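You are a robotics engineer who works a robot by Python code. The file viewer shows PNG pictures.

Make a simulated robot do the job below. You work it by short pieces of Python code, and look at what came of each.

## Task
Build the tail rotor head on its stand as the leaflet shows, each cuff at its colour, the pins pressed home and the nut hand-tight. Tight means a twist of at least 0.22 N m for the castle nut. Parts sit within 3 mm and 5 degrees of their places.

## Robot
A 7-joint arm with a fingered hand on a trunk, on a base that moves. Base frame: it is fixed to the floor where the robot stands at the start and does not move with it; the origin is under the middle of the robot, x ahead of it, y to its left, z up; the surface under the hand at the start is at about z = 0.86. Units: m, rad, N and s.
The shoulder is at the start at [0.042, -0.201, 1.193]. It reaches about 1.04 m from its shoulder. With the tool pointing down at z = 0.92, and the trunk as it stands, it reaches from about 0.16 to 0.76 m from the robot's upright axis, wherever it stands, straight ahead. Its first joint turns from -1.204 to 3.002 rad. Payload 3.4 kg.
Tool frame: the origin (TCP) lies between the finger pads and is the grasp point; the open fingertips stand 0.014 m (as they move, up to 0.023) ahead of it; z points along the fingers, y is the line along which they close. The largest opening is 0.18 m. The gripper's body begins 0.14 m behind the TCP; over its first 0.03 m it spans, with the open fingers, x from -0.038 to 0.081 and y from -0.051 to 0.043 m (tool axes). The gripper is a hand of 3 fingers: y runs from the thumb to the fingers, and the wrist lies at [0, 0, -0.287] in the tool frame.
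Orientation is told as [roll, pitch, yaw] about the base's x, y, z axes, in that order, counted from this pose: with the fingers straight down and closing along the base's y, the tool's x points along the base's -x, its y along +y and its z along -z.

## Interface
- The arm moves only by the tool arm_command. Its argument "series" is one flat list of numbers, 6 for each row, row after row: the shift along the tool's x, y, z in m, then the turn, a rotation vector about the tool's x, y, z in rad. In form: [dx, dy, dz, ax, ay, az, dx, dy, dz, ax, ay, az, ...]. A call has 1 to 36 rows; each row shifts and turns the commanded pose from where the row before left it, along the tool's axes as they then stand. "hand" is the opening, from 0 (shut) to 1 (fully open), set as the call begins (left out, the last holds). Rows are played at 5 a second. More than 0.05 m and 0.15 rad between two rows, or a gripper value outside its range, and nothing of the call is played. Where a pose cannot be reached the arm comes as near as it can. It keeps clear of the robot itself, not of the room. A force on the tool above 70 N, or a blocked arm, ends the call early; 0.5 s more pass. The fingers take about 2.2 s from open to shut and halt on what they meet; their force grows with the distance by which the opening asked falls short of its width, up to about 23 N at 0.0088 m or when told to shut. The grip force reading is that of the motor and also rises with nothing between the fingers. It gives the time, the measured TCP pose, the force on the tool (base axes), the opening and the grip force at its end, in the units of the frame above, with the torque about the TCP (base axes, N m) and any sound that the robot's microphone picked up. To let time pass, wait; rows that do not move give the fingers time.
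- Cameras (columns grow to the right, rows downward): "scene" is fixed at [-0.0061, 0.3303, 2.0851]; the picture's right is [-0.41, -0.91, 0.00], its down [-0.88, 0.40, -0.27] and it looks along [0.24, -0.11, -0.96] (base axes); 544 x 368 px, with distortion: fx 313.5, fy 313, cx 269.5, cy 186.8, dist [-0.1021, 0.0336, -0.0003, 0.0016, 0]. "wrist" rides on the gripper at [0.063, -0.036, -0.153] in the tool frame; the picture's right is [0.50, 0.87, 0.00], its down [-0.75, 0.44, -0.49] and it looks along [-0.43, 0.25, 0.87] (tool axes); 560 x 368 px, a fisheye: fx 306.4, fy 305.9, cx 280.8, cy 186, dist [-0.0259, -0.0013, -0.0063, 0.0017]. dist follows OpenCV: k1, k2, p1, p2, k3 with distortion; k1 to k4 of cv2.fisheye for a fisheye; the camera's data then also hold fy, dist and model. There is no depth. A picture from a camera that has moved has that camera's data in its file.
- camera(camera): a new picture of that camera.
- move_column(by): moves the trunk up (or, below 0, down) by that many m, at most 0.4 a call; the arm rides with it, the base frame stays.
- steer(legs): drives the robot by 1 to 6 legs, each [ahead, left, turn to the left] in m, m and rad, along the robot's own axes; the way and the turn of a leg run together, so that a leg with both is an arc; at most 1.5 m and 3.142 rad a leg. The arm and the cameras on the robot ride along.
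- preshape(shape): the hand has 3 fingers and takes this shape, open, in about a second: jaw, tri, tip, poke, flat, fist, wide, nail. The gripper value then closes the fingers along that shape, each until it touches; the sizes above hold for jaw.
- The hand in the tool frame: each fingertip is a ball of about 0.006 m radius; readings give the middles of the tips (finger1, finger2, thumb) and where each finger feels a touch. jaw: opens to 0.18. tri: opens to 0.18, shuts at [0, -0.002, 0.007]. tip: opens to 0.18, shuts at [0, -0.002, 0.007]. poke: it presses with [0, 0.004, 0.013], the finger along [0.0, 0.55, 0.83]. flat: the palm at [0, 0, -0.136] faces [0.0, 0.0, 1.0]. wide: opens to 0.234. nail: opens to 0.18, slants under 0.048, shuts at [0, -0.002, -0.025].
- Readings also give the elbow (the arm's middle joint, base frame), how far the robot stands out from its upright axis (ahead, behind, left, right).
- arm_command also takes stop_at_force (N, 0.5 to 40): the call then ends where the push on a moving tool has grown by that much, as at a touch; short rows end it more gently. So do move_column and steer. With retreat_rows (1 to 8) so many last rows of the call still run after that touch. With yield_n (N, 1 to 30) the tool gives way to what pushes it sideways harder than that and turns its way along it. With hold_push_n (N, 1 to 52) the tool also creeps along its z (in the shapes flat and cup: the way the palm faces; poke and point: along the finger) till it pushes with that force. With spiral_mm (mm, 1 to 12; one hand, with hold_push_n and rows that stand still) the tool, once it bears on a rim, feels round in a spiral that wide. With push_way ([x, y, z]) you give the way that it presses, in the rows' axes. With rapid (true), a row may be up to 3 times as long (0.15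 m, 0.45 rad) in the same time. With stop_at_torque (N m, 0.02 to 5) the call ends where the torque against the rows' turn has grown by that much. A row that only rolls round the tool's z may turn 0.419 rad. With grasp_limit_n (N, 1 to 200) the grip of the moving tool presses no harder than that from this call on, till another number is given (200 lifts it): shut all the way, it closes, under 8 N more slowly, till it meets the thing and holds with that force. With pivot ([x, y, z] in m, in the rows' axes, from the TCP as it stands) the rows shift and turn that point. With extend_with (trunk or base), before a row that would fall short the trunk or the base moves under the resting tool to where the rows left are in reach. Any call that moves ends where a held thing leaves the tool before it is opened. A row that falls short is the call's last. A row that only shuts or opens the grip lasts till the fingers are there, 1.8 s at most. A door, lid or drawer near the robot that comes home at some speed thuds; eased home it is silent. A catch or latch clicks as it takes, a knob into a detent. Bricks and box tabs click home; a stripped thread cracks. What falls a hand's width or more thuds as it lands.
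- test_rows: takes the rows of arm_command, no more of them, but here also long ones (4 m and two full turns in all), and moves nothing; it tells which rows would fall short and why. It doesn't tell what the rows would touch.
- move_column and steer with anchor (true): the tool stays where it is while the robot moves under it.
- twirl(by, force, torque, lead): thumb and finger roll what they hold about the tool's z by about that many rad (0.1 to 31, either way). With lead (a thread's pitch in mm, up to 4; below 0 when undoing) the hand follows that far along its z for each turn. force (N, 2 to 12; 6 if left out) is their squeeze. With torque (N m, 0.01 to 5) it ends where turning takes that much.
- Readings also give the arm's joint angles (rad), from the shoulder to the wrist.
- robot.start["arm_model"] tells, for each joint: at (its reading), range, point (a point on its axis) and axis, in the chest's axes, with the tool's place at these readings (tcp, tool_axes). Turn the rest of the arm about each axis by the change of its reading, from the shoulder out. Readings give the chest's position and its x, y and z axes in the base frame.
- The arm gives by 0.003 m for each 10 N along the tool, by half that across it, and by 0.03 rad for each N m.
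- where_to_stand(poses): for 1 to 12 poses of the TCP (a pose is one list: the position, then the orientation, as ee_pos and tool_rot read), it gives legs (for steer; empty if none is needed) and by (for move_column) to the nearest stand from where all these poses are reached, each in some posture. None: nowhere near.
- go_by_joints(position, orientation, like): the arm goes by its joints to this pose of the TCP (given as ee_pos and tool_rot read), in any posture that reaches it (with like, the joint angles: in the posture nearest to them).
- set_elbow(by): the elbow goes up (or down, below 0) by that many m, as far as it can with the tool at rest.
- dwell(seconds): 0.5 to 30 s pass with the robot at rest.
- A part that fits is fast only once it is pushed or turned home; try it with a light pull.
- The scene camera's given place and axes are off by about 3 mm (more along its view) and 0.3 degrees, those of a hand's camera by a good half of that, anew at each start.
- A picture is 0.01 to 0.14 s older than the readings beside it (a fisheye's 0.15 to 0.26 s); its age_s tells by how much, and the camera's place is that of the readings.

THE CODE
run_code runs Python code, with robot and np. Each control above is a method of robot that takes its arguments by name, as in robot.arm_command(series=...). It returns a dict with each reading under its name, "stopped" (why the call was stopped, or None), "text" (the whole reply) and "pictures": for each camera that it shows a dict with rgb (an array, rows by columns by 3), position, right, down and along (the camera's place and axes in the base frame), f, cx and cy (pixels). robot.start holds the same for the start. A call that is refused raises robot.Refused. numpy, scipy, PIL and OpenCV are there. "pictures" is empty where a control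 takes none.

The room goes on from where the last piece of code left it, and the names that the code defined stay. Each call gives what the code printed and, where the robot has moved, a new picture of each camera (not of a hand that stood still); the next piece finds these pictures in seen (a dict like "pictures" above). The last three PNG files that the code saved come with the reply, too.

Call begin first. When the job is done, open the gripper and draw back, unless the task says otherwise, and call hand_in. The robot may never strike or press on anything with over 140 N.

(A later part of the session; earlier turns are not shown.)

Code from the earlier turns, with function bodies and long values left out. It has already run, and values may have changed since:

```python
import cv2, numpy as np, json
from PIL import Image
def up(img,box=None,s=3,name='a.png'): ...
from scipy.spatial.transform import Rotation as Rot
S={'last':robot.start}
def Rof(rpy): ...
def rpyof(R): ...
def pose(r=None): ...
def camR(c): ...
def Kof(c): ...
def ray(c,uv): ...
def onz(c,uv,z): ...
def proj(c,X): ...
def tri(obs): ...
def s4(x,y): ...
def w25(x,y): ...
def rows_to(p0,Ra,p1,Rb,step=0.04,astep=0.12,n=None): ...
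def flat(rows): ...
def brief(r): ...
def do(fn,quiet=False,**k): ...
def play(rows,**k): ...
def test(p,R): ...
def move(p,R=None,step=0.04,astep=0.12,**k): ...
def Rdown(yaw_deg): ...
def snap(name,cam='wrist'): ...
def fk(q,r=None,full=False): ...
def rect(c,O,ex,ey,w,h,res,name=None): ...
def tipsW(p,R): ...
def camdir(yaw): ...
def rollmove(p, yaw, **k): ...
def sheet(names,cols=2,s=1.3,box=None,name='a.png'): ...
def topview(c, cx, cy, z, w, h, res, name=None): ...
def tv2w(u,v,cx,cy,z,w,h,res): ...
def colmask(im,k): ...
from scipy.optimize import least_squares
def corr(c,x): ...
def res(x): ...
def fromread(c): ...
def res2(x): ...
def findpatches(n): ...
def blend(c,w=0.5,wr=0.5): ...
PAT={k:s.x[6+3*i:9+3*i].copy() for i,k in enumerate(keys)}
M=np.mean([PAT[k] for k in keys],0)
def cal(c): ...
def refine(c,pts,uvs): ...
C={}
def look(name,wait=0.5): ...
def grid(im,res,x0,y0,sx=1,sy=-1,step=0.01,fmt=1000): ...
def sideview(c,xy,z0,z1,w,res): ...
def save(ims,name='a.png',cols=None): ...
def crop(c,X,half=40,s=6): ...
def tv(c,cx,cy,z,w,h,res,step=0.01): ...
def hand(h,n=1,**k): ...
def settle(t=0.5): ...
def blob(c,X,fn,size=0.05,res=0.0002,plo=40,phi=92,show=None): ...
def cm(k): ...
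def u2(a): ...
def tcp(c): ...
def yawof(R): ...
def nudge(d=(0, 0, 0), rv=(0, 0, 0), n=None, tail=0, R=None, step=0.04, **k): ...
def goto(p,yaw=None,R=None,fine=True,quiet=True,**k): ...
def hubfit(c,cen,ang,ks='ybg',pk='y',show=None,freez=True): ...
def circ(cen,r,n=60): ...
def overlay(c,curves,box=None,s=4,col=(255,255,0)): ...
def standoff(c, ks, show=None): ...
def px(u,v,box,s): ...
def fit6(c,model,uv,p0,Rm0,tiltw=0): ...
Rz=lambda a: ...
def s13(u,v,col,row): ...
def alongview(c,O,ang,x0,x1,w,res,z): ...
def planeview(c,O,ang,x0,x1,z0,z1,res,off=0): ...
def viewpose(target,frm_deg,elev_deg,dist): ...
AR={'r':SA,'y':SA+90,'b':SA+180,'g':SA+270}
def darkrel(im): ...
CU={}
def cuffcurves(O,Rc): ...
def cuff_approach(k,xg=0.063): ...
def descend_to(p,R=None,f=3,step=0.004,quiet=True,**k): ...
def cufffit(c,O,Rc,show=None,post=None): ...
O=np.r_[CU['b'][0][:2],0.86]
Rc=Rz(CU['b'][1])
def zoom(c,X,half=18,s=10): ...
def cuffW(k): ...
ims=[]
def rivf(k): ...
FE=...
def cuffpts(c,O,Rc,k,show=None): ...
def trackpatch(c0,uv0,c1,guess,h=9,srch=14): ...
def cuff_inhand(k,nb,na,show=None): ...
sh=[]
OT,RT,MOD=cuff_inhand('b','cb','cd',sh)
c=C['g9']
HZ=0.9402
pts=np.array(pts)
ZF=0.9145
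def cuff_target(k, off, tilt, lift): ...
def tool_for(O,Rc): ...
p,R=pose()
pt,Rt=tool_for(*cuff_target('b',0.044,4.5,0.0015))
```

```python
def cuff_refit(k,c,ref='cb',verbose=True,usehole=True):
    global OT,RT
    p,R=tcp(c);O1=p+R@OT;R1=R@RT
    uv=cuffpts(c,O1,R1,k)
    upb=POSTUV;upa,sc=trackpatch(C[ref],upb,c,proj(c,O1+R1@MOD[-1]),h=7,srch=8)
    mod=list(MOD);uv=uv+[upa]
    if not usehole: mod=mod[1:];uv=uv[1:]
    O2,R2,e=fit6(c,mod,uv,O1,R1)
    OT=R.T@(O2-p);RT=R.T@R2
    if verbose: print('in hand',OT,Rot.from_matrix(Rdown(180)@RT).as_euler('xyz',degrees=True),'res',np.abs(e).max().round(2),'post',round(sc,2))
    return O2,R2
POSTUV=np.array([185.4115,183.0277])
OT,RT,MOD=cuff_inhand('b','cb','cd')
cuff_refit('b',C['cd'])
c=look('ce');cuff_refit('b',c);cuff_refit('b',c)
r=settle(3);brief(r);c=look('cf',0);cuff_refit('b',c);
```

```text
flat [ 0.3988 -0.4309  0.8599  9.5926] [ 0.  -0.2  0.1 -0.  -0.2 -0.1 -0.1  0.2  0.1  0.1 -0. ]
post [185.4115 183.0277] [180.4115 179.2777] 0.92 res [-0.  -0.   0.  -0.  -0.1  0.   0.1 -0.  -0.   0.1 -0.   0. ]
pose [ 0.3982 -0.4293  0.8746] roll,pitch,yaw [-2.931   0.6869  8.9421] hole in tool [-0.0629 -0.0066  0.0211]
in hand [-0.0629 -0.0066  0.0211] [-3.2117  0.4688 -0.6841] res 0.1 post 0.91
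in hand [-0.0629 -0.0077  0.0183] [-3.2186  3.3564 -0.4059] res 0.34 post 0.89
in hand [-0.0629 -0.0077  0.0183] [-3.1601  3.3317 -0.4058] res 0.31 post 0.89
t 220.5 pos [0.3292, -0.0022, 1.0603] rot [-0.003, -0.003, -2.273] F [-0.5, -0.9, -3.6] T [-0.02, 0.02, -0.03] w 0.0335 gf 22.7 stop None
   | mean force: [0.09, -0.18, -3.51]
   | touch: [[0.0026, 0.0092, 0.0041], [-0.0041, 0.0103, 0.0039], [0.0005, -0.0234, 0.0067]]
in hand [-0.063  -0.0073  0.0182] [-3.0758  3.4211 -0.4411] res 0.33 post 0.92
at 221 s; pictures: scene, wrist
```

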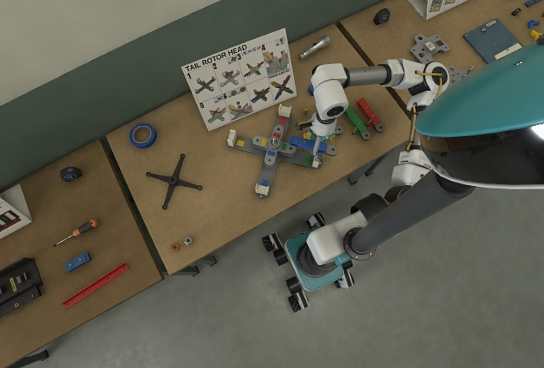

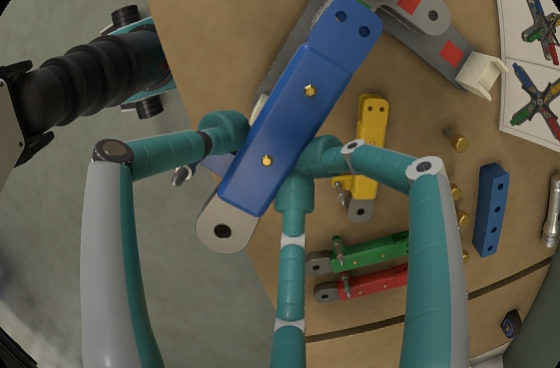

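```python
def smooth(p,R,step=0.025,astep=0.1,**k):
    p0,Ra=pose();p=np.array(p,float);rv=Rot.from_matrix(Ra.T@R).as_rotvec()
    n=int(np.ceil(max(np.linalg.norm(p-p0)/step,np.linalg.norm(rv)/astep,1)))+3
    if n>36:
        Rm=Ra@Rot.from_rotvec(rv/2).as_matrix();smooth((p0+p)/2,Rm,step,astep,**k);settle();return smooth(p,R,step,astep,**k)
    w=np.minimum(np.minimum(np.arange(1,n+1),np.arange(n,0,-1)),4).astype(float);w/=w.sum()
    rows=[];Rk=Ra.copy()
    for x in w: rows.append(np.r_[Rk.T@((p-p0)*x),rv*x]);Rk=Rk@Rot.from_rotvec(rv*x).as_matrix()
    r=play(rows,quiet=True,**k)
    if r['stopped']: raise RuntimeError(r['stopped'])
    return r
pt,Rt=tool_for(*cuff_target('b',0.044,4.5,0.0015));print(pt,np.degrees(rpyof(Rt)))
smooth(np.r_[pt[:2],1.055],Rt);settle()
smooth(pt+[0,0,0.03],Rt);c=look('cg',0.8)
O2,R2=cuff_refit('b',c)
def hubcurves(cen=None):
    cen=np.r_[M[:2],HZ] if cen is None else cen
    out=[circ(cen+0.068*u2(AR[k]),0.0052,20) for k in 'rgby']
    for k in 'rgby':
        for z in (0,ZF-HZ): out.append(np.array([cen+[0,0,z]+0.068*u2(AR[k])+0.019*u2(AR[k]+a) for a in np.linspace(-90,90,25)]))
        for s_ in (-1,1): out.append(np.array([np.r_[cen[:2],0.9265]+r*u2(AR[k])+s_*0.024*u2(AR[k]+90) for r in np.linspace(0.168,0.19,8)]))
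    return out
Image.fromarray(overlay(c,cuffcurves(O2,R2)+hubcurves(),None,2.5)).save('a.png')
```

```text
[0.3056 0.2288 0.9438] [ -3.0345   7.9398 -38.9105]
in hand [-0.0631 -0.0059  0.0169] [-8.5432  3.7407 -0.712 ] res 1.1 post 0.47
at 229 s; pictures: scene, wrist, a.png
```

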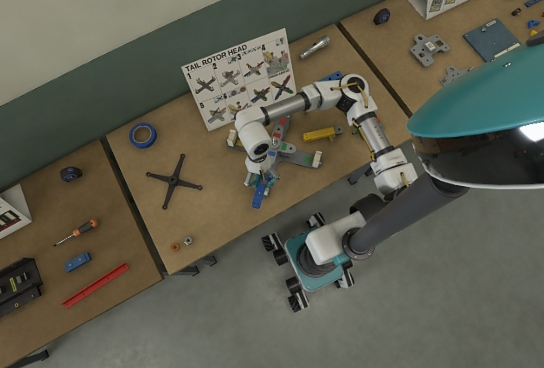

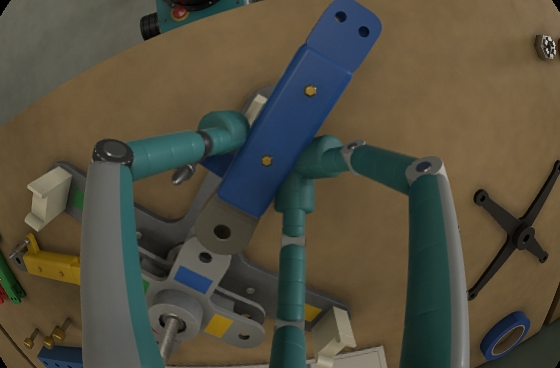

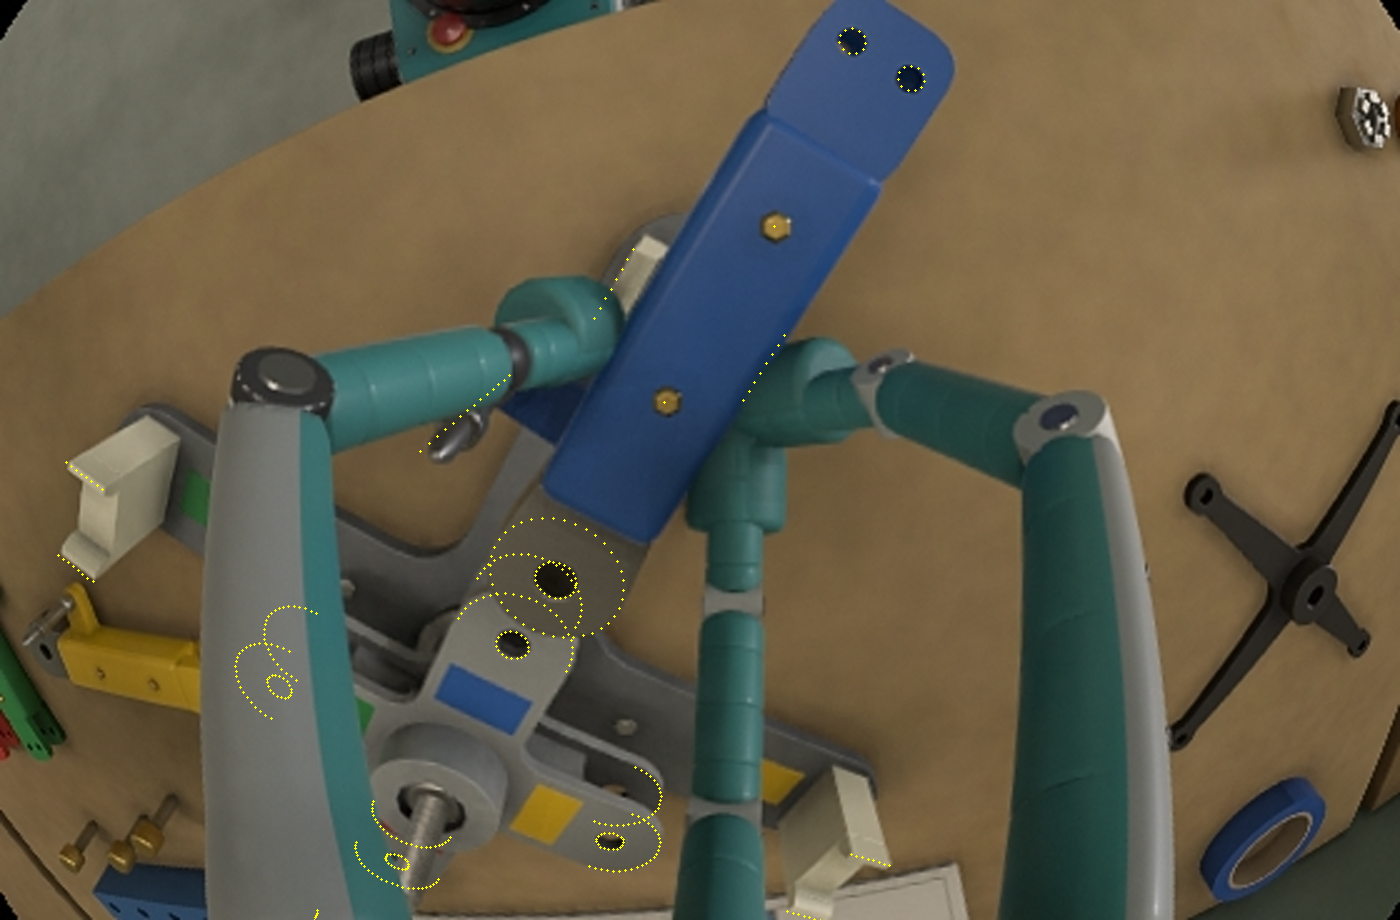

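```python
def cuff_refit(k,c,ref='cb',verbose=True,usehole=True,postuv=None):
    global OT,RT
    p,R=tcp(c);O1=p+R@OT;R1=R@RT
    uv=cuffpts(c,O1,R1,k)
    upa,sc=trackpatch(C[ref],POSTUV,c,proj(c,O1+R1@MOD[-1]),h=7,srch=5)
    mod=list(MOD[:-1])
    if postuv is not None: upa,sc=np.array(postuv),1
    if sc>0.8: mod=mod+[MOD[-1]];uv=uv+[upa]
    if not usehole: mod=mod[1:];uv=uv[1:]
    mod=np.array(mod);uv=np.array(uv)
    def f(x): return np.r_[(proj(c,O1+x[:3]+mod@(R1@Rot.from_rotvec(x[3:]).as_matrix()).T)-uv).ravel(),x[3]*(1 if sc>0.8 else 300)]
    s=least_squares(f,np.zeros(6),x_scale=0.001);O2=O1+s.x[:3];R2=R1@Rot.from_rotvec(s.x[3:]).as_matrix()
    OT=R.T@(O2-p);RT=R.T@R2
    if verbose: print('in hand',OT,Rot.from_matrix(Rdown(180)@RT).as_euler('xyz',degrees=True),'res',np.abs(s.fun).max().round(2),'post',round(sc,2))
    return O2,R2
OT,RT,MOD=cuff_inhand('b','cb','cd');cuff_refit('b',C['ce']);cuff_refit('b',C['cf']);O2,R2=cuff_refit('b',C['cg'])
def hubshift(c,k,extra=True):
    # where the hub shows in this picture, less its model place
    X=np.r_[M[:2],HZ]+0.041*u2(AR[k]);b=blob(c,X,cm(k),0.04,res=0.0003,plo=30,phi=85)
    if not 490<b[2]<570: print('   patch area',b[2]);return np.zeros(3)
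    return b[0]-X
def cuff_state(k,O,Rc,sh=np.zeros(3)):
    Ra=Rz(AR[k]);d=Ra.T@(O-sh-np.r_[M[:2],ZF]-0.068*u2(AR[k]));e=Rot.from_matrix(Ra.T@Rc).as_euler('xyz',degrees=True)
    tip=d+Ra.T@Rc@np.array([-0.018,0,0]);sad=d+Ra.T@Rc@np.array([0.111-d[0],0,0])
    print('off %.1f side %.1f lift(hole) %.1f tip lift %.1f | at saddle side %.1f lift %.1f | roll %.1f tilt %.1f yaw %.1f'%(*(d*1e3),tip[2]*1e3,sad[1]*1e3,sad[2]*1e3,e[0],-e[1],e[2]),'hubshift',(sh*1e3).round(1))
sh=hubshift(C['cg'],'b');cuff_state('b',O2,R2,sh)
save([zoom(C[n],tcp(C[n])[0]+tcp(C[n])[1]@(OT+RT@MOD[-1]),20,9) for n in ('cd','cf','cg')],'b.png')
```

```text
flat [ 0.3988 -0.4309  0.8599  9.5926] [ 0.  -0.2  0.1 -0.  -0.2 -0.1 -0.1  0.2  0.1  0.1 -0. ]
post [185.4115 183.0277] [180.4115 179.2777] 0.92 res [-0.  -0.   0.  -0.  -0.1  0.   0.1 -0.  -0.   0.1 -0.   0. ]
pose [ 0.3982 -0.4293  0.8746] roll,pitch,yaw [-2.931   0.6869  8.9421] hole in tool [-0.0629 -0.0066  0.0211]
in hand [-0.0629 -0.0077  0.0183] [-3.1487  3.2882 -0.3949] res 0.28 post 0.9
in hand [-0.063  -0.0073  0.0182] [-3.0392  3.3961 -0.4354] res 0.29 post 0.92
in hand [-0.0631 -0.0075  0.0175] [-3.0451  4.0274 -0.5281] res 0.18 post 0.47
off 43.7 side 1.2 lift(hole) 33.1 tip lift 31.8 | at saddle side 1.1 lift 37.7 | roll 0.2 tilt 3.9 yaw -0.1 hubshift [-0.3  0.2  0. ]
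at 229 s; pictures: b.png
```

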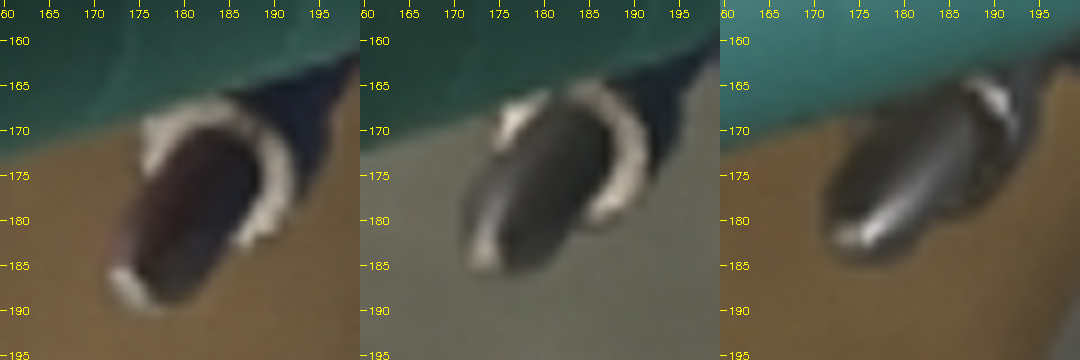

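```python
CS={}
def cuff_measure(k,usehole=True,refit=True,name='cm'):
    c=look(name)
    if refit: O,Rc=cuff_refit(k,c,usehole=usehole)
    else: p,R=tcp(c);O,Rc=p+R@OT,R@RT
    sh=hubshift(c,k);cuff_state(k,O,Rc,sh);CS.update(O=O,Rc=Rc,sh=sh,c=c);print('   force',S['last']['text'].split('mean force:')[1].split('\n')[0])
def cuff_step(k,off,tilt,lift,f=4,step=0.003,side=0):
    p,R=tcp(CS['c']);O,Rc=cuff_target(k,off,tilt,lift);pt,Rt=tool_for(O+CS['sh']+side*u2(AR[k]+90),Rc)
    d=pt-p;rv=Rot.from_matrix(Rt@R.T).as_rotvec()
    return nudge(d,rv,n=int(min(34,max(2,np.ceil(np.linalg.norm(d)/step),np.ceil(np.linalg.norm(rv)/0.015)))),R=R,stop_at_force=f,quiet=True)
def cuff_show(name='a.png'):
    Image.fromarray(overlay(CS['c'],cuffcurves(CS['O'],CS['Rc'])+hubcurves(np.r_[M[:2],HZ]+CS['sh']),(100,0,420,368),3)).save(name)
cuff_measure('b');cuff_step('b',0.044,4.5,0.0015);cuff_measure('b');cuff_show()
```

```text
in hand [-0.0631 -0.0075  0.0175] [-3.046   4.0508 -0.5395] res 0.19 post 0.47
off 43.7 side 1.2 lift(hole) 33.1 tip lift 31.8 | at saddle side 1.1 lift 37.6 | roll 0.2 tilt 3.9 yaw -0.1 hubshift [-0.3  0.3  0. ]
   force  [-0.01, 0.12, -3.73]
in hand [-0.0632 -0.0076  0.0165] [-3.0417  4.9713 -0.4907] res 0.13 post 0.44
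off 43.7 side -1.2 lift(hole) 3.4 tip lift 2.3 | at saddle side -0.9 lift 7.7 | roll -0.1 tilt 3.7 yaw 0.3 hubshift [-0.8  0.8  0. ]
   force  [-0.96, -1.02, -2.51]
at 232 s; pictures: scene, wrist, a.png
```

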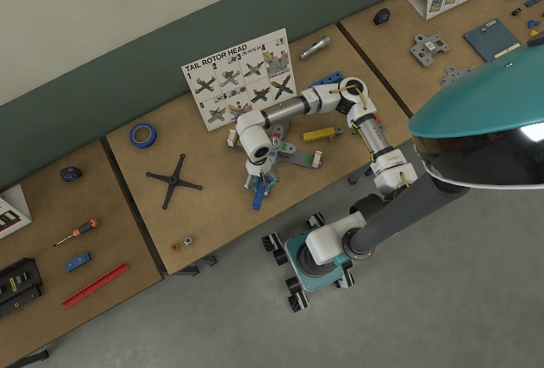

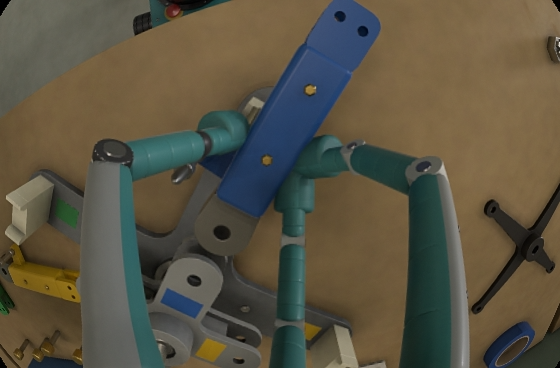

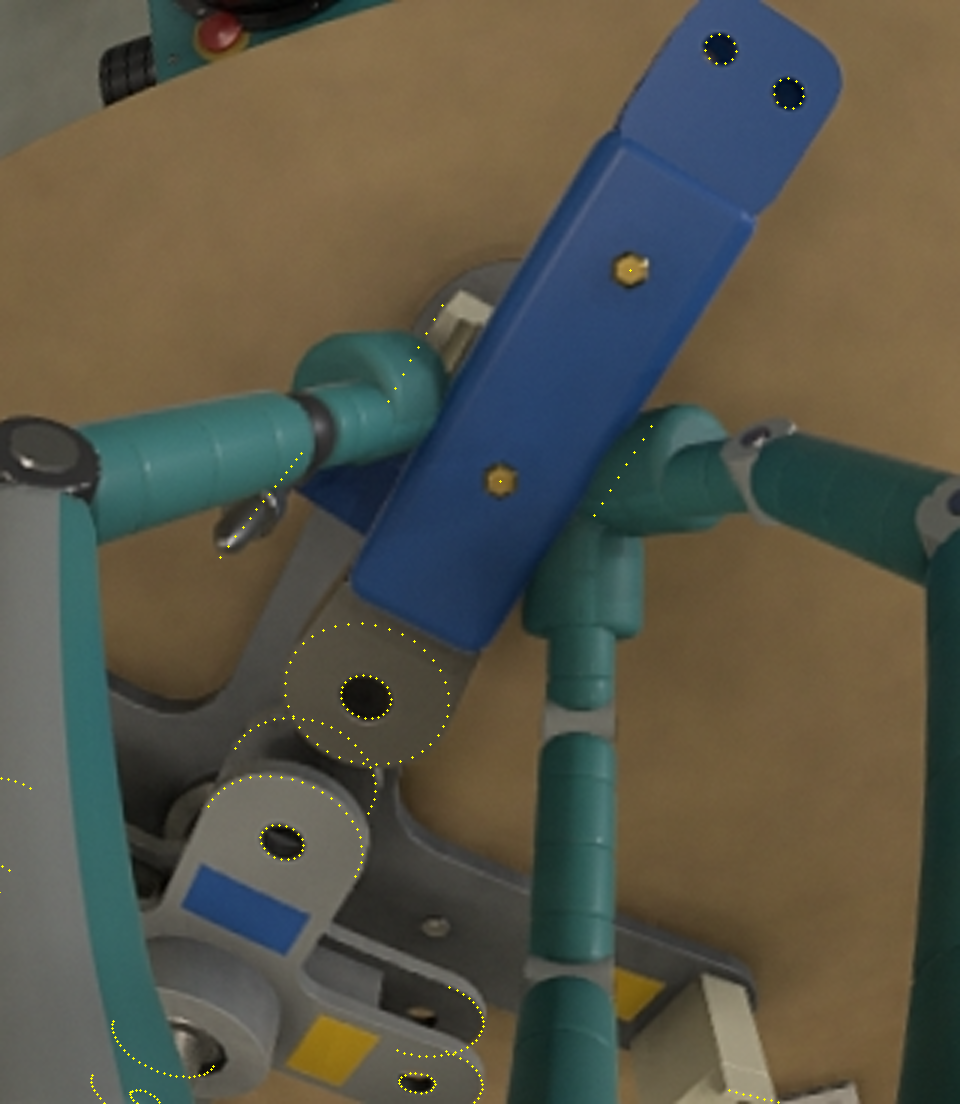

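```python
cuff_step('b',0.041,4.2,0.0014);cuff_measure('b')
cuff_step('b',0.030,4.2,0.0014,step=0.002);cuff_measure('b');cuff_show()
```

```text
in hand [-0.0633 -0.0078  0.017 ] [-3.0536  4.6216 -0.6332] res 0.16 post 0.44
off 41.4 side 0.0 lift(hole) 2.0 tip lift 0.7 | at saddle side -0.2 lift 7.3 | roll -0.1 tilt 4.3 yaw -0.2 hubshift [ 0.2 -0.1  0. ]
   force  [0.34, 0.43, -3.68]
t 235.1 pos [0.3109, 0.2252, 0.9438] rot [-0.05, 0.158, -0.682] F [-1.1, 2.0, -3.2] T [0.0, -0.01, -0.01] w 0.0334 gf 22.8 stop stopped in row 5: the force on the tool changed by as much as was asked; the commanded pose now lies on the row's line, as far along as the tool got
   | touch: [[0.0026, 0.0095, 0.005], [-0.0045, 0.0099, 0.0034], [-0.0002, -0.0217, 0.007]]
   | joints allow a turn about the tool's z of: [6.283, -0.524]
   | stopped in row 5: the force on the tool changed by as much as was asked; the commanded pose now lies on the row's line, as far along as the tool got
in hand [-0.0629 -0.0076  0.0175] [-3.0351  4.1043 -0.3894] res 0.16 post 0.46
off 38.4 side -0.1 lift(hole) 2.1 tip lift 0.5 | at saddle side -0.2 lift 8.3 | roll -0.1 tilt 4.9 yaw -0.1 hubshift [-0.8  0.   0. ]
   force  [-1.78, 2.03, -3.16]
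at 236 s; pictures: scene, wrist, a.png
```

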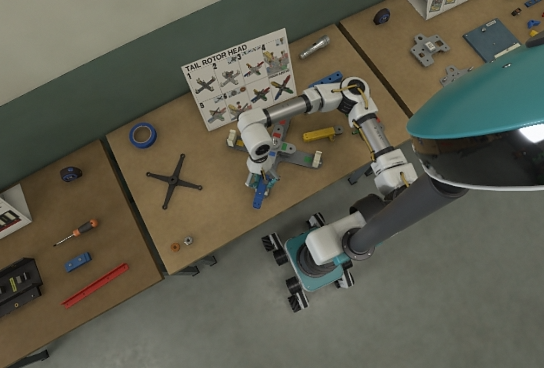

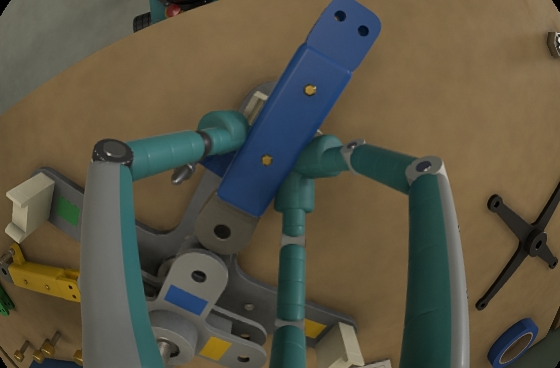

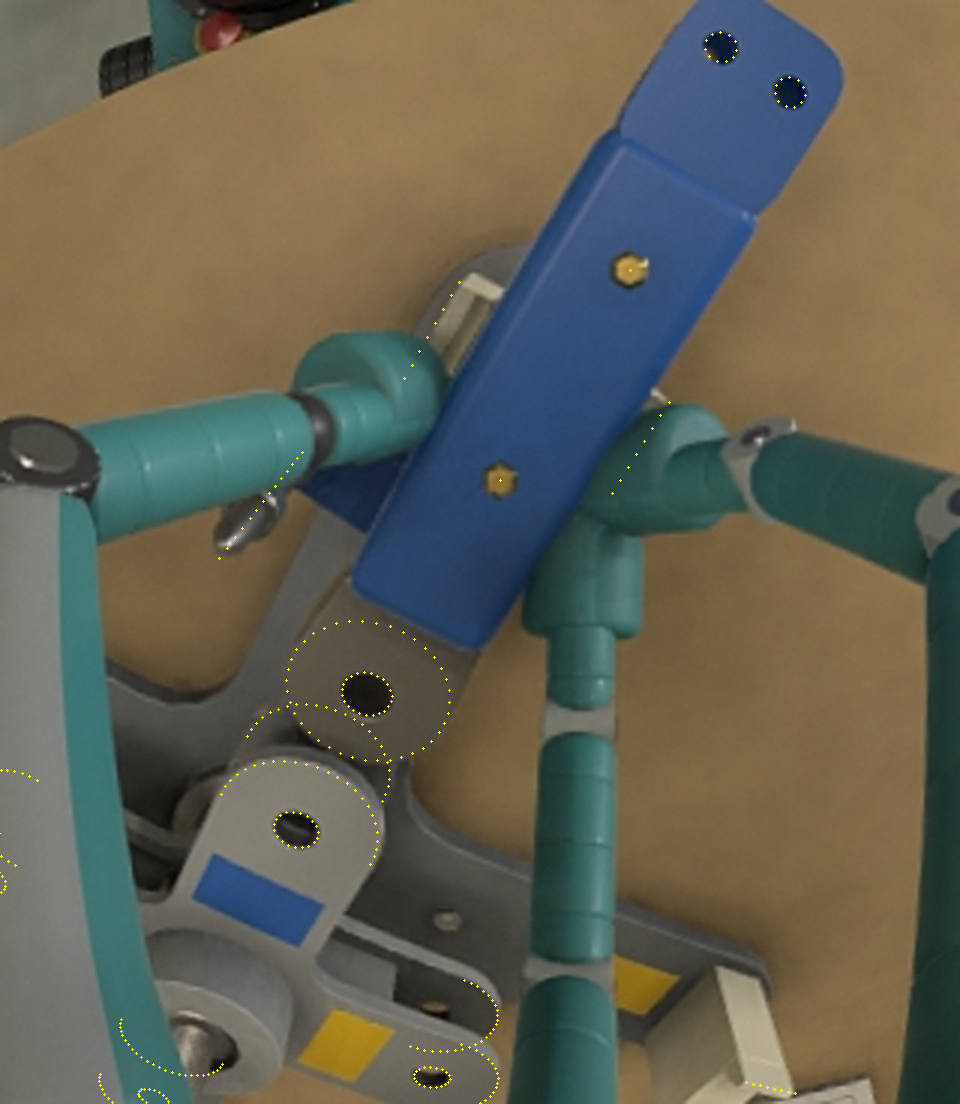

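```python
cuff_step('b',0.042,4.0,0.0023,f=8);cuff_measure('b')
cuff_step('b',0.030,4.0,0.0023,step=0.002);cuff_measure('b');cuff_show()
```

```text
in hand [-0.0631 -0.0075  0.0173] [-3.0313  4.2963 -0.3429] res 0.16 post 0.46
off 41.4 side -0.3 lift(hole) 4.3 tip lift 3.1 | at saddle side 0.3 lift 8.6 | roll 0.1 tilt 3.6 yaw 0.5 hubshift [-0.   0.7  0. ]
   force  [0.16, 0.33, -3.41]
t 238.6 pos [0.3091, 0.2273, 0.9434] rot [-0.053, 0.143, -0.682] F [-2.1, 1.3, -3.3] T [0.01, -0.04, -0.03] w 0.0336 gf 23.2 stop stopped in row 5: the force on the tool changed by as much as was asked; the commanded pose now lies on the row's line, as far along as the tool got
   | touch: [[0.0021, 0.0101, 0.0048], [-0.0039, 0.0092, 0.004], [-0.0008, -0.0228, 0.0071]]
   | joints allow a turn about the tool's z of: [6.283, -0.524]
   | stopped in row 5: the force on the tool changed by as much as was asked; the commanded pose now lies on the row's line, as far along as the tool got
in hand [-0.063  -0.0075  0.0167] [-3.0336  4.9893 -0.3723] res 0.18 post 0.43
off 38.9 side -0.5 lift(hole) 3.4 tip lift 2.4 | at saddle side -0.4 lift 7.5 | roll -0.0 tilt 3.2 yaw 0.0 hubshift [-0.4  1.1  0. ]
   force  [-1.82, 1.33, -3.48]
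at 239 s; pictures: scene, wrist, a.png
```

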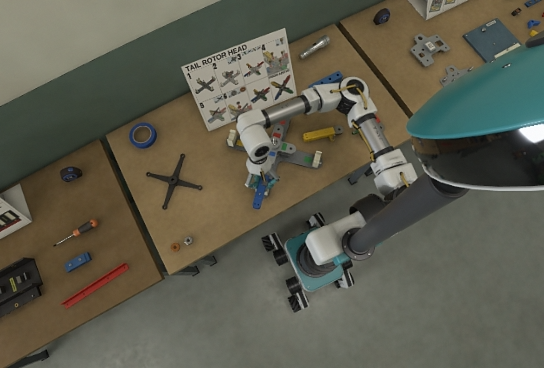

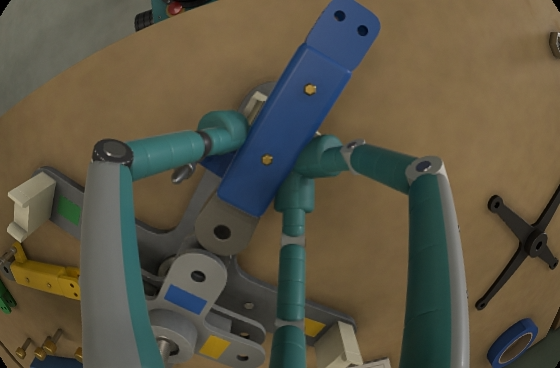

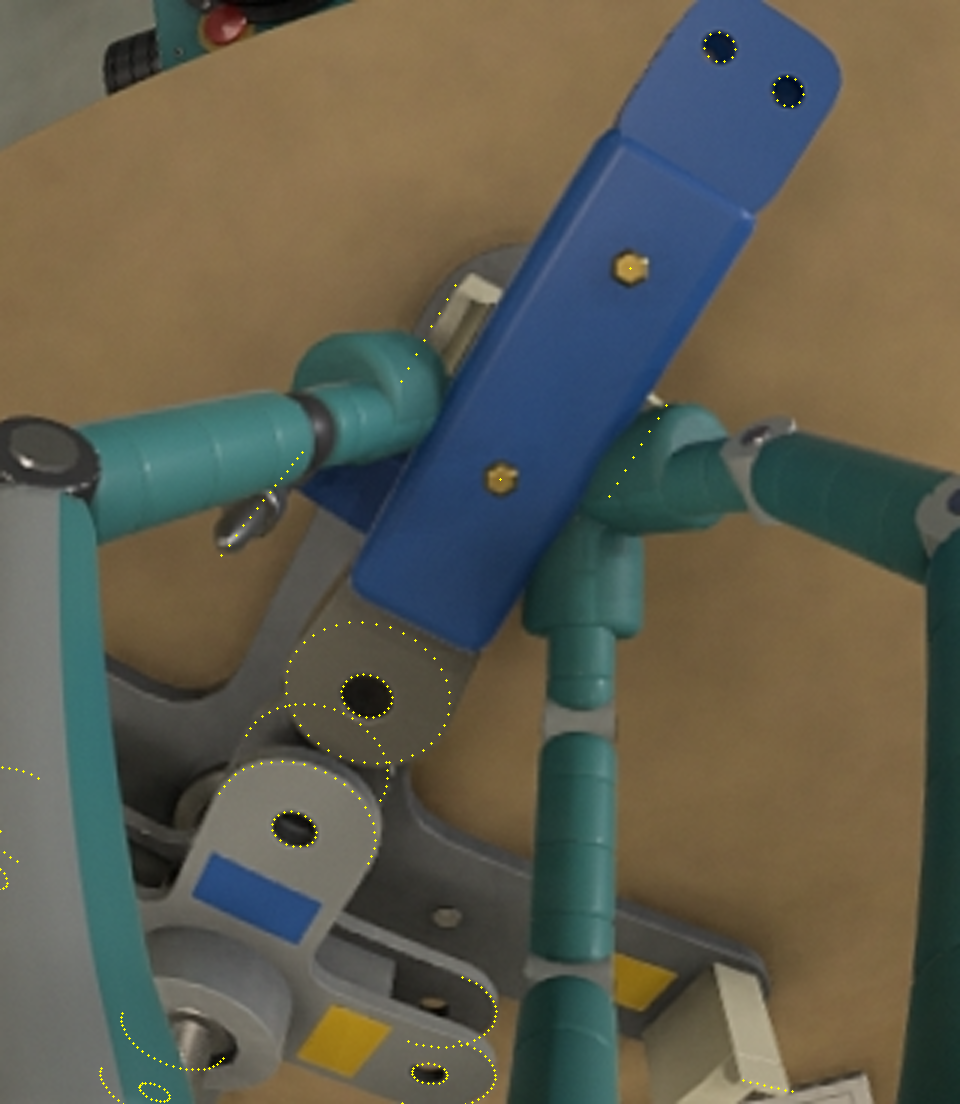

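```python
cuff_step('b',0.042,4.0,0.0015,f=8);cuff_measure('b')
def standpnp(c,items,verbose=True,show=None,prior=1.0):
    P_=[];U=[]
    for t,k in items:
        if t=='hp': X=np.r_[M[:2],HZ]+0.041*u2(AR[k]);b=blob(c,X,cm(k),0.04,res=0.0003,plo=30,phi=85,show=show)
        if t=='hh': X=np.r_[M[:2],HZ]+0.068*u2(AR[k]);b=blob(c,X,darkrel,0.02,res=0.00015,plo=40,phi=90,show=show)
        if t=='sp': X=PAT[k];b=blob(c,X,cm(k),0.05,res=0.000375,show=show)
        P_.append(X);U.append(b[1])
        if verbose: print('   ',t,k,((b[0]-X)[:2]*1e3).round(1),round(b[2]))
    P_=np.array(P_);U=np.array(U)
    def f(x): return np.r_[(proj(corr(c,x),P_)-U).ravel()/0.15,x[:3]/0.001/prior,x[3:]/0.0015/prior]
    s=least_squares(f,np.zeros(6),x_scale=0.001);c2=corr(c,s.x)
    if verbose: print('   cam shift',((c2['position']-c['position'])*1e3).round(1),'res',(s.fun[:-6]*0.15).round(1))
    return c2
sh=[]
c2=standpnp(CS['c'],[('hp','b'),('hp','y'),('hh','y'),('sp','g')],show=sh)
p,R=tcp(c2);cuff_state('b',p+R@OT,R@RT)
save([s[:130,:130] for s in sh],'a.png')
c=CS['c']
save([planeview(c2,M,AR['y'],0.0,0.1,0.89,0.96,0.00012,0.019)],'b.png')
```

```text
in hand [-0.0631 -0.0075  0.0173] [-3.0292  4.3259 -0.3219] res 0.13 post 0.45
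off 41.8 side 0.0 lift(hole) 2.9 tip lift 1.4 | at saddle side 0.1 lift 8.7 | roll 0.1 tilt 4.8 yaw 0.0 hubshift [-0.2 -0.4  0. ]
   force  [-0.14, -0.21, -3.24]
    hp b [-0.2 -0.4] 513
    hp y [-0.5 -0.4] 516
    hh y [ 0.4 -0.8] 70
    sp g [0.  0.3] 667
   cam shift [-0.1  0.7  0.5] res [-0.   0.1  0.   0.3  0.  -0.3 -0.1 -0. ]
off 42.3 side 0.2 lift(hole) 3.3 tip lift 1.8 | at saddle side 0.3 lift 9.1 | roll 0.2 tilt 4.8 yaw 0.1 hubshift [0. 0. 0.]
at 240 s; pictures: scene, wrist, a.png, b.png
```

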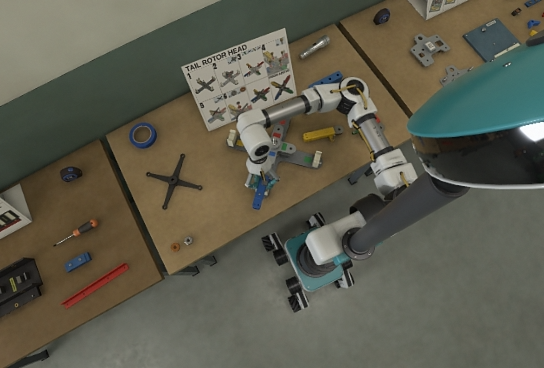

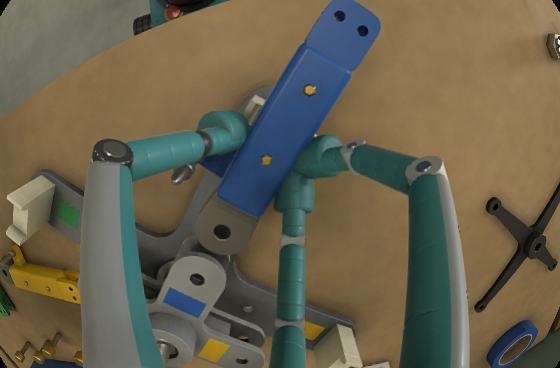

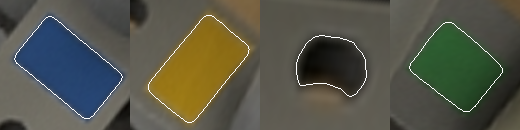

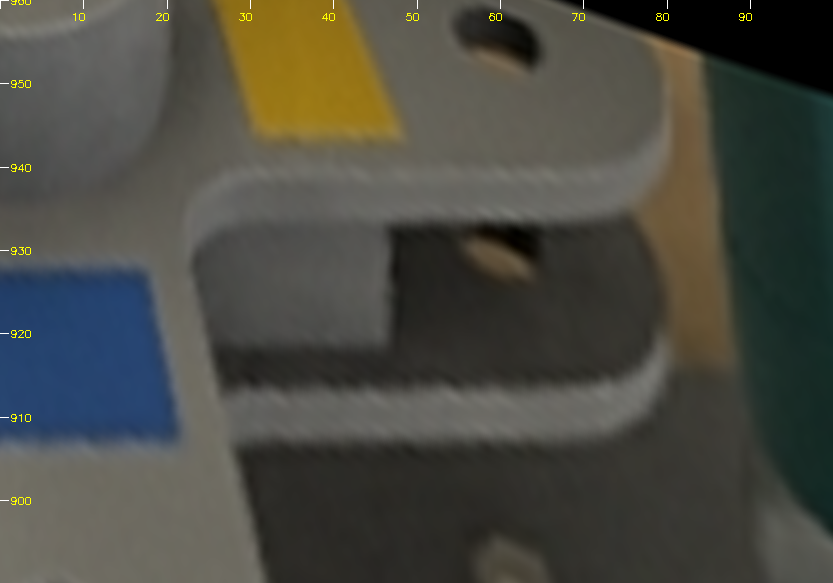

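```python
def cuff_measure(k,usehole=True,refit=True,name='cm',items=None):
    c=look(name)
    if items is None: items=ITEMS[k]
    c=standpnp(c,items,verbose=False)
    if refit: O,Rc=cuff_refit(k,c,usehole=usehole)
    else: p,R=tcp(c);O,Rc=p+R@OT,R@RT
    cuff_state(k,O,Rc);CS.update(O=O,Rc=Rc,sh=np.zeros(3),c=c)
    Fm=np.array(json.loads(S['last']['text'].split('mean force:')[1].split('\n')[0]));print('   force out/side/up',(Rz(AR[k]).T@Fm).round(1),'cam shift',((c['position']-C[name]['position'])*1e3).round(1))
PREV={'b':'y','y':'r','r':'g','g':'b'};NEXT={v:k for k,v in PREV.items()}
ITEMS={k:[('hp',k),('hp',PREV[k]),('sp',NEXT[k])] for k in 'rgby'}
r=nudge(-0.010*u2(AR['b']),n=7,stop_at_force=4,quiet=True)
cuff_measure('b');cuff_show()
```

```text
in hand [-0.0632 -0.0077  0.0171] [-3.0403  4.4924 -0.4681] res 0.16 post 0.44
off 32.4 side 0.4 lift(hole) 3.0 tip lift 1.6 | at saddle side 0.3 lift 9.2 | roll 0.1 tilt 4.5 yaw -0.1 hubshift [0. 0. 0.]
   force out/side/up [ 0.2  0.2 -3.5] cam shift [-0.3  0.1  0.9]
at 243 s; pictures: scene, wrist, a.png
```

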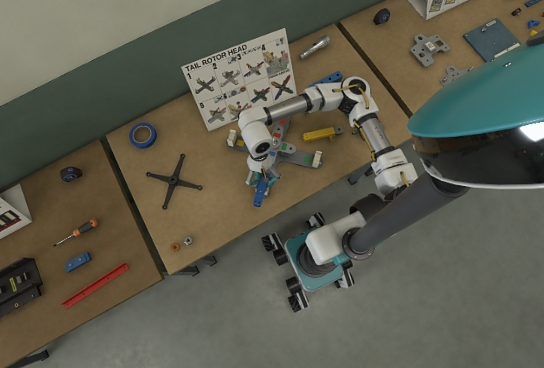

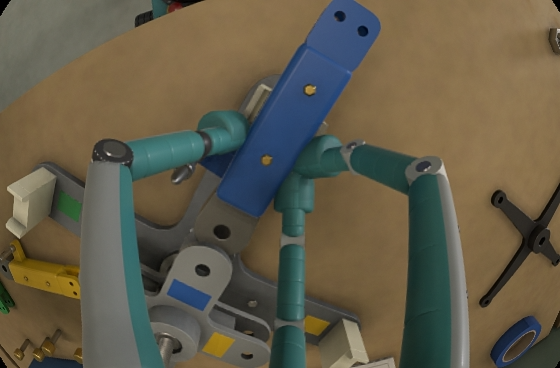

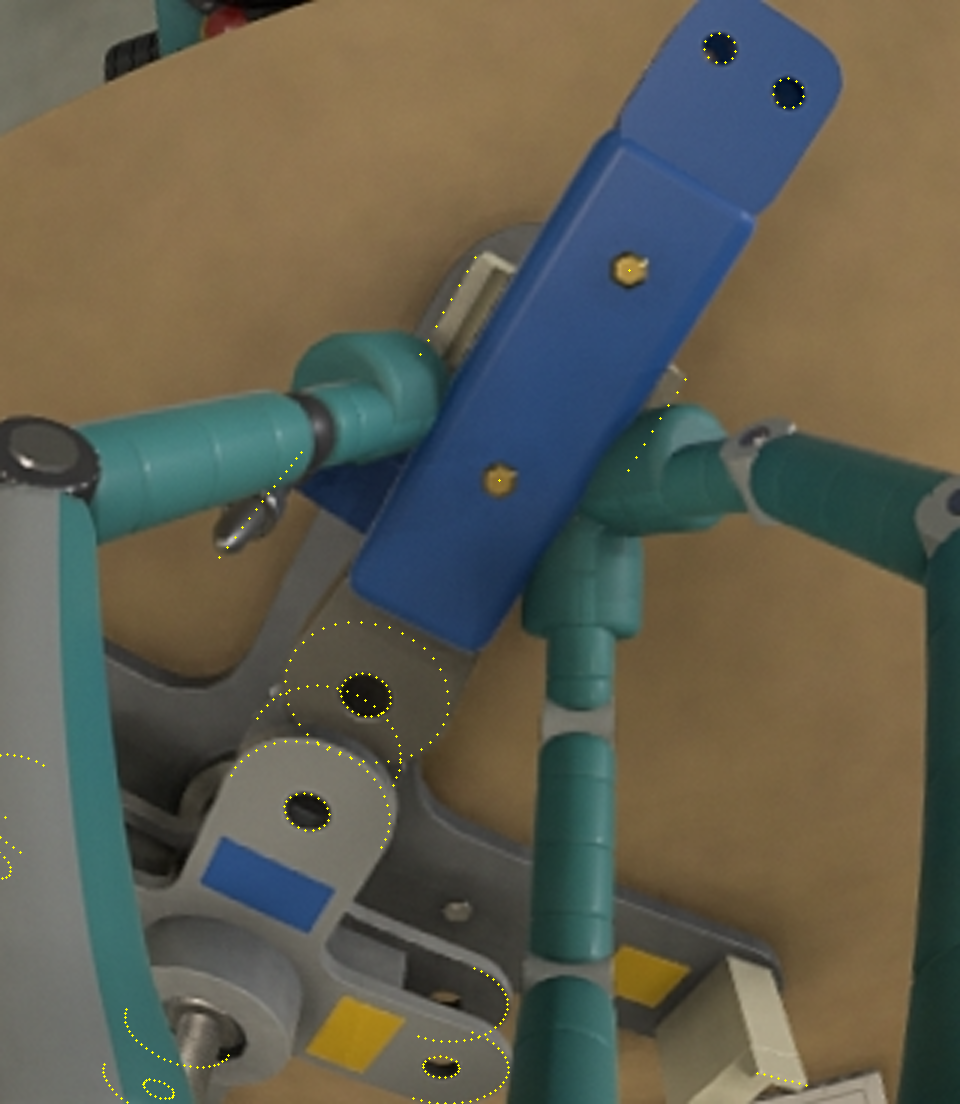

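```python
cuff_step('b',0.020,3.0,0.0015,step=0.002,f=5);cuff_measure('b',usehole=False)
cuff_step('b',0.010,1.2,0.0016,step=0.002,f=5);cuff_measure('b',usehole=False);cuff_show()
```

```text
in hand [-0.0632 -0.0078  0.0163] [-3.0387  4.8513 -0.4541] res 0.1 post 0.45
off 19.0 side -0.0 lift(hole) 3.6 tip lift 2.8 | at saddle side -0.0 lift 7.9 | roll -0.1 tilt 2.7 yaw 0.0 hubshift [0. 0. 0.]
   force out/side/up [-0.1 -0.1 -3.8] cam shift [-0.4  0.6 -0.1]
in hand [-0.0632 -0.0076  0.0158] [-3.0292  5.5647 -0.3535] res 0.11 post 0.43
off 10.0 side -0.3 lift(hole) 1.8 tip lift 1.6 | at saddle side -0.1 lift 3.0 | roll 0.2 tilt 0.7 yaw 0.1 hubshift [0. 0. 0.]
   force out/side/up [-0.  -0.3 -3.4] cam shift [0.7 0.1 0.1]
at 247 s; pictures: scene, wrist, a.png
```

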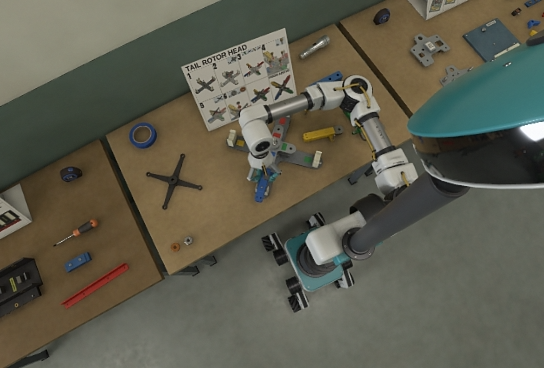

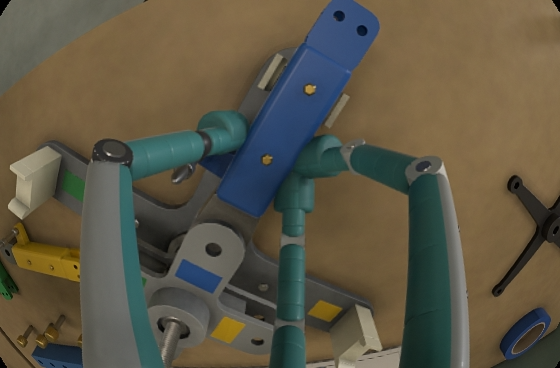

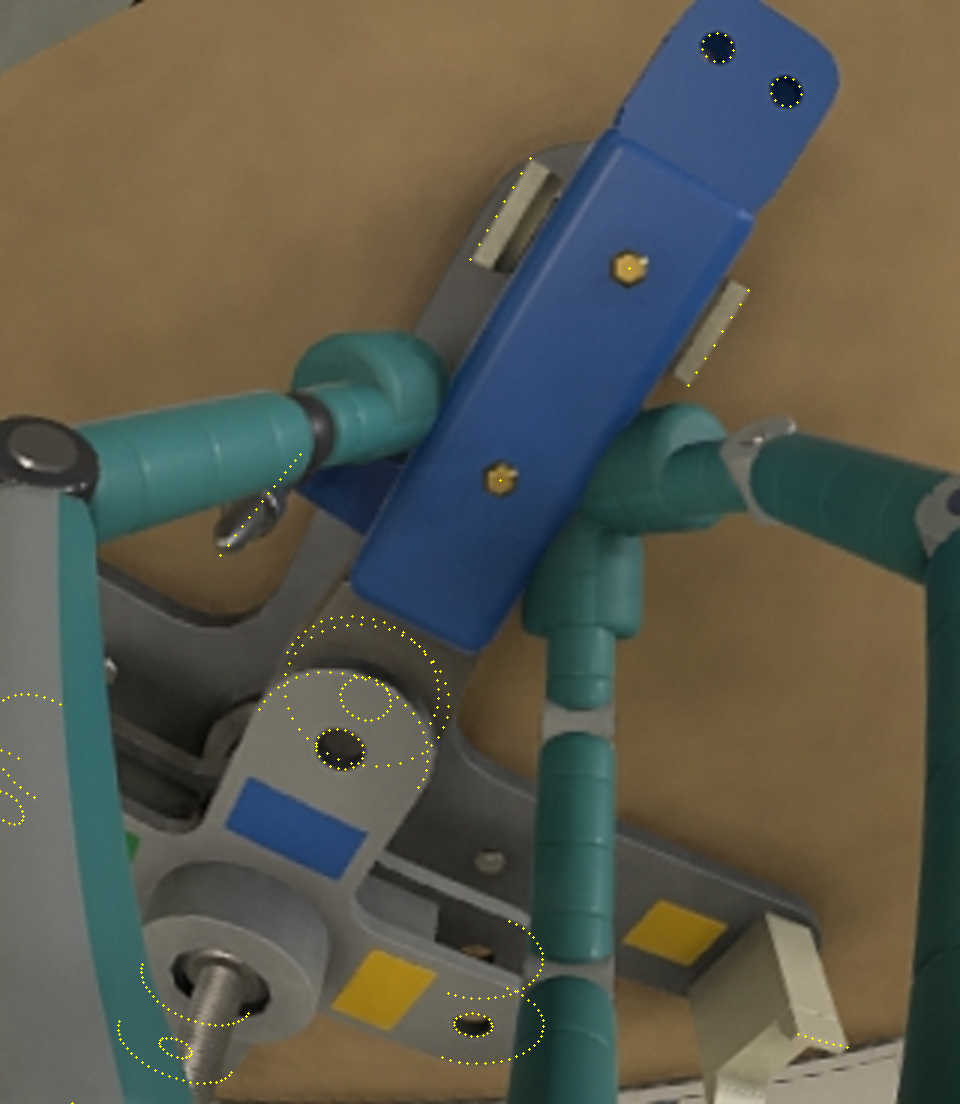

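```python
cuff_step('b',-0.003,0.3,0.0015,step=0.0015,f=4);cuff_measure('b',usehole=False);cuff_show()
```

```text
in hand [-0.0631 -0.0079  0.0159] [-3.0486  5.5005 -0.5568] res 0.08 post 0.4
off -1.3 side 0.3 lift(hole) 1.0 tip lift 0.8 | at saddle side 0.2 lift 1.7 | roll -0.0 tilt 0.4 yaw -0.0 hubshift [0. 0. 0.]
   force out/side/up [ 3.4  0.3 -3.9] cam shift [ 0.2 -0.2 -0.9]
at 250 s; pictures: scene, wrist, a.png
```

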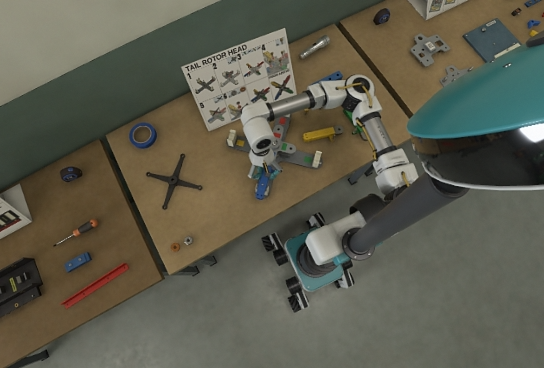

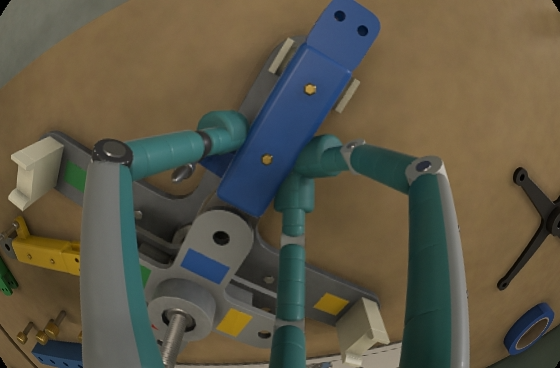

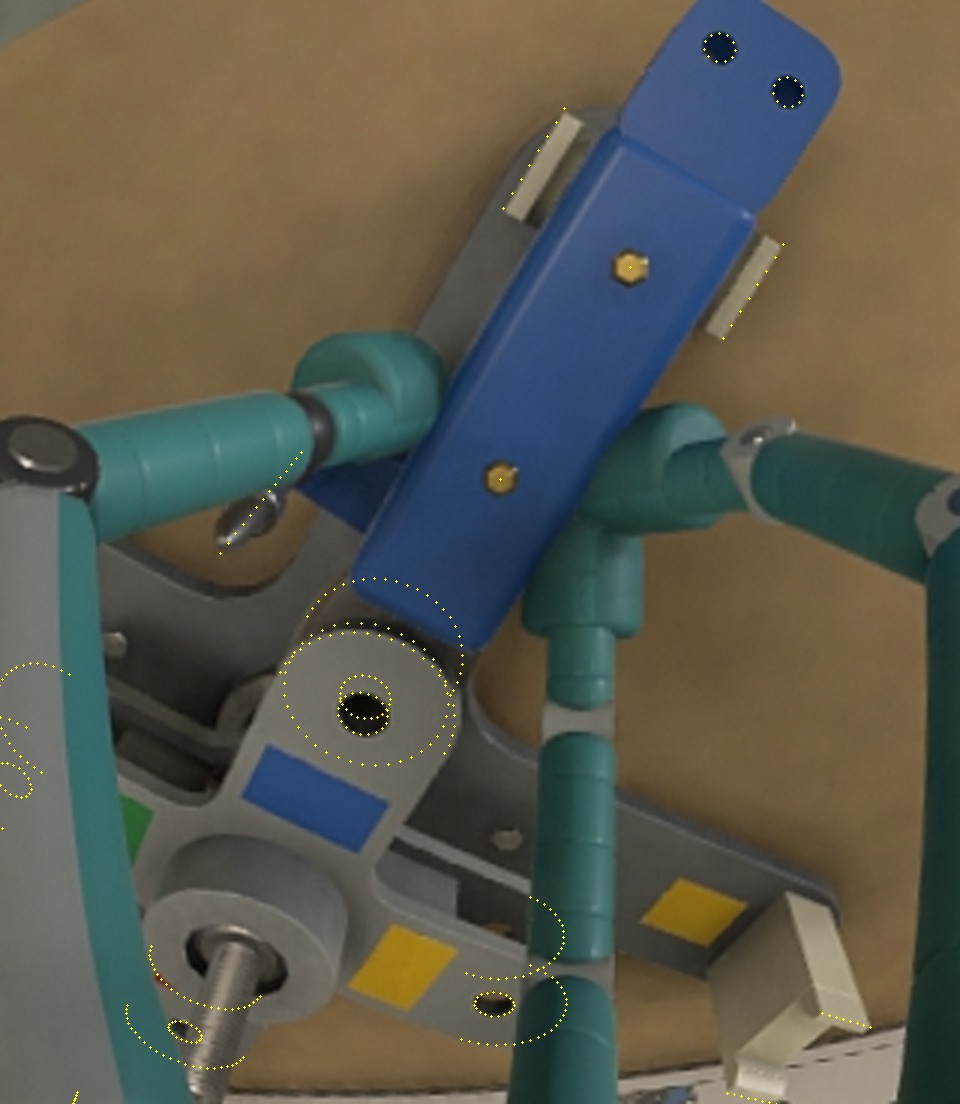

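```python
r=nudge(0.0017*u2(AR['b'])+[0,0,-0.0012],n=2,quiet=True);cuff_measure('b',usehole=False)
def cuff_release(k):
    r=hand(0.27,3,quiet=True);print(r['fingertips'],r['force'])
    r=nudge(-0.002*u2(AR[k]+90),n=1,quiet=True)
    r=nudge([0,0,0.03],n=6,quiet=True,stop_at_force=5)
    r=nudge([0,0,0.06],n=3,quiet=True)
```

```text
in hand [-0.0632 -0.008   0.0155] [-3.0575  5.8443 -0.649 ] res 0.08 post 0.4
off -1.1 side 0.2 lift(hole) 1.1 tip lift 1.1 | at saddle side -0.1 lift 1.0 | roll -0.0 tilt -0.0 yaw -0.1 hubshift [0. 0. 0.]
   force out/side/up [ 1.9  0.7 -2.9] cam shift [ 0.4 -0.2 -1.2]
at 251 s; pictures: scene, wrist
```

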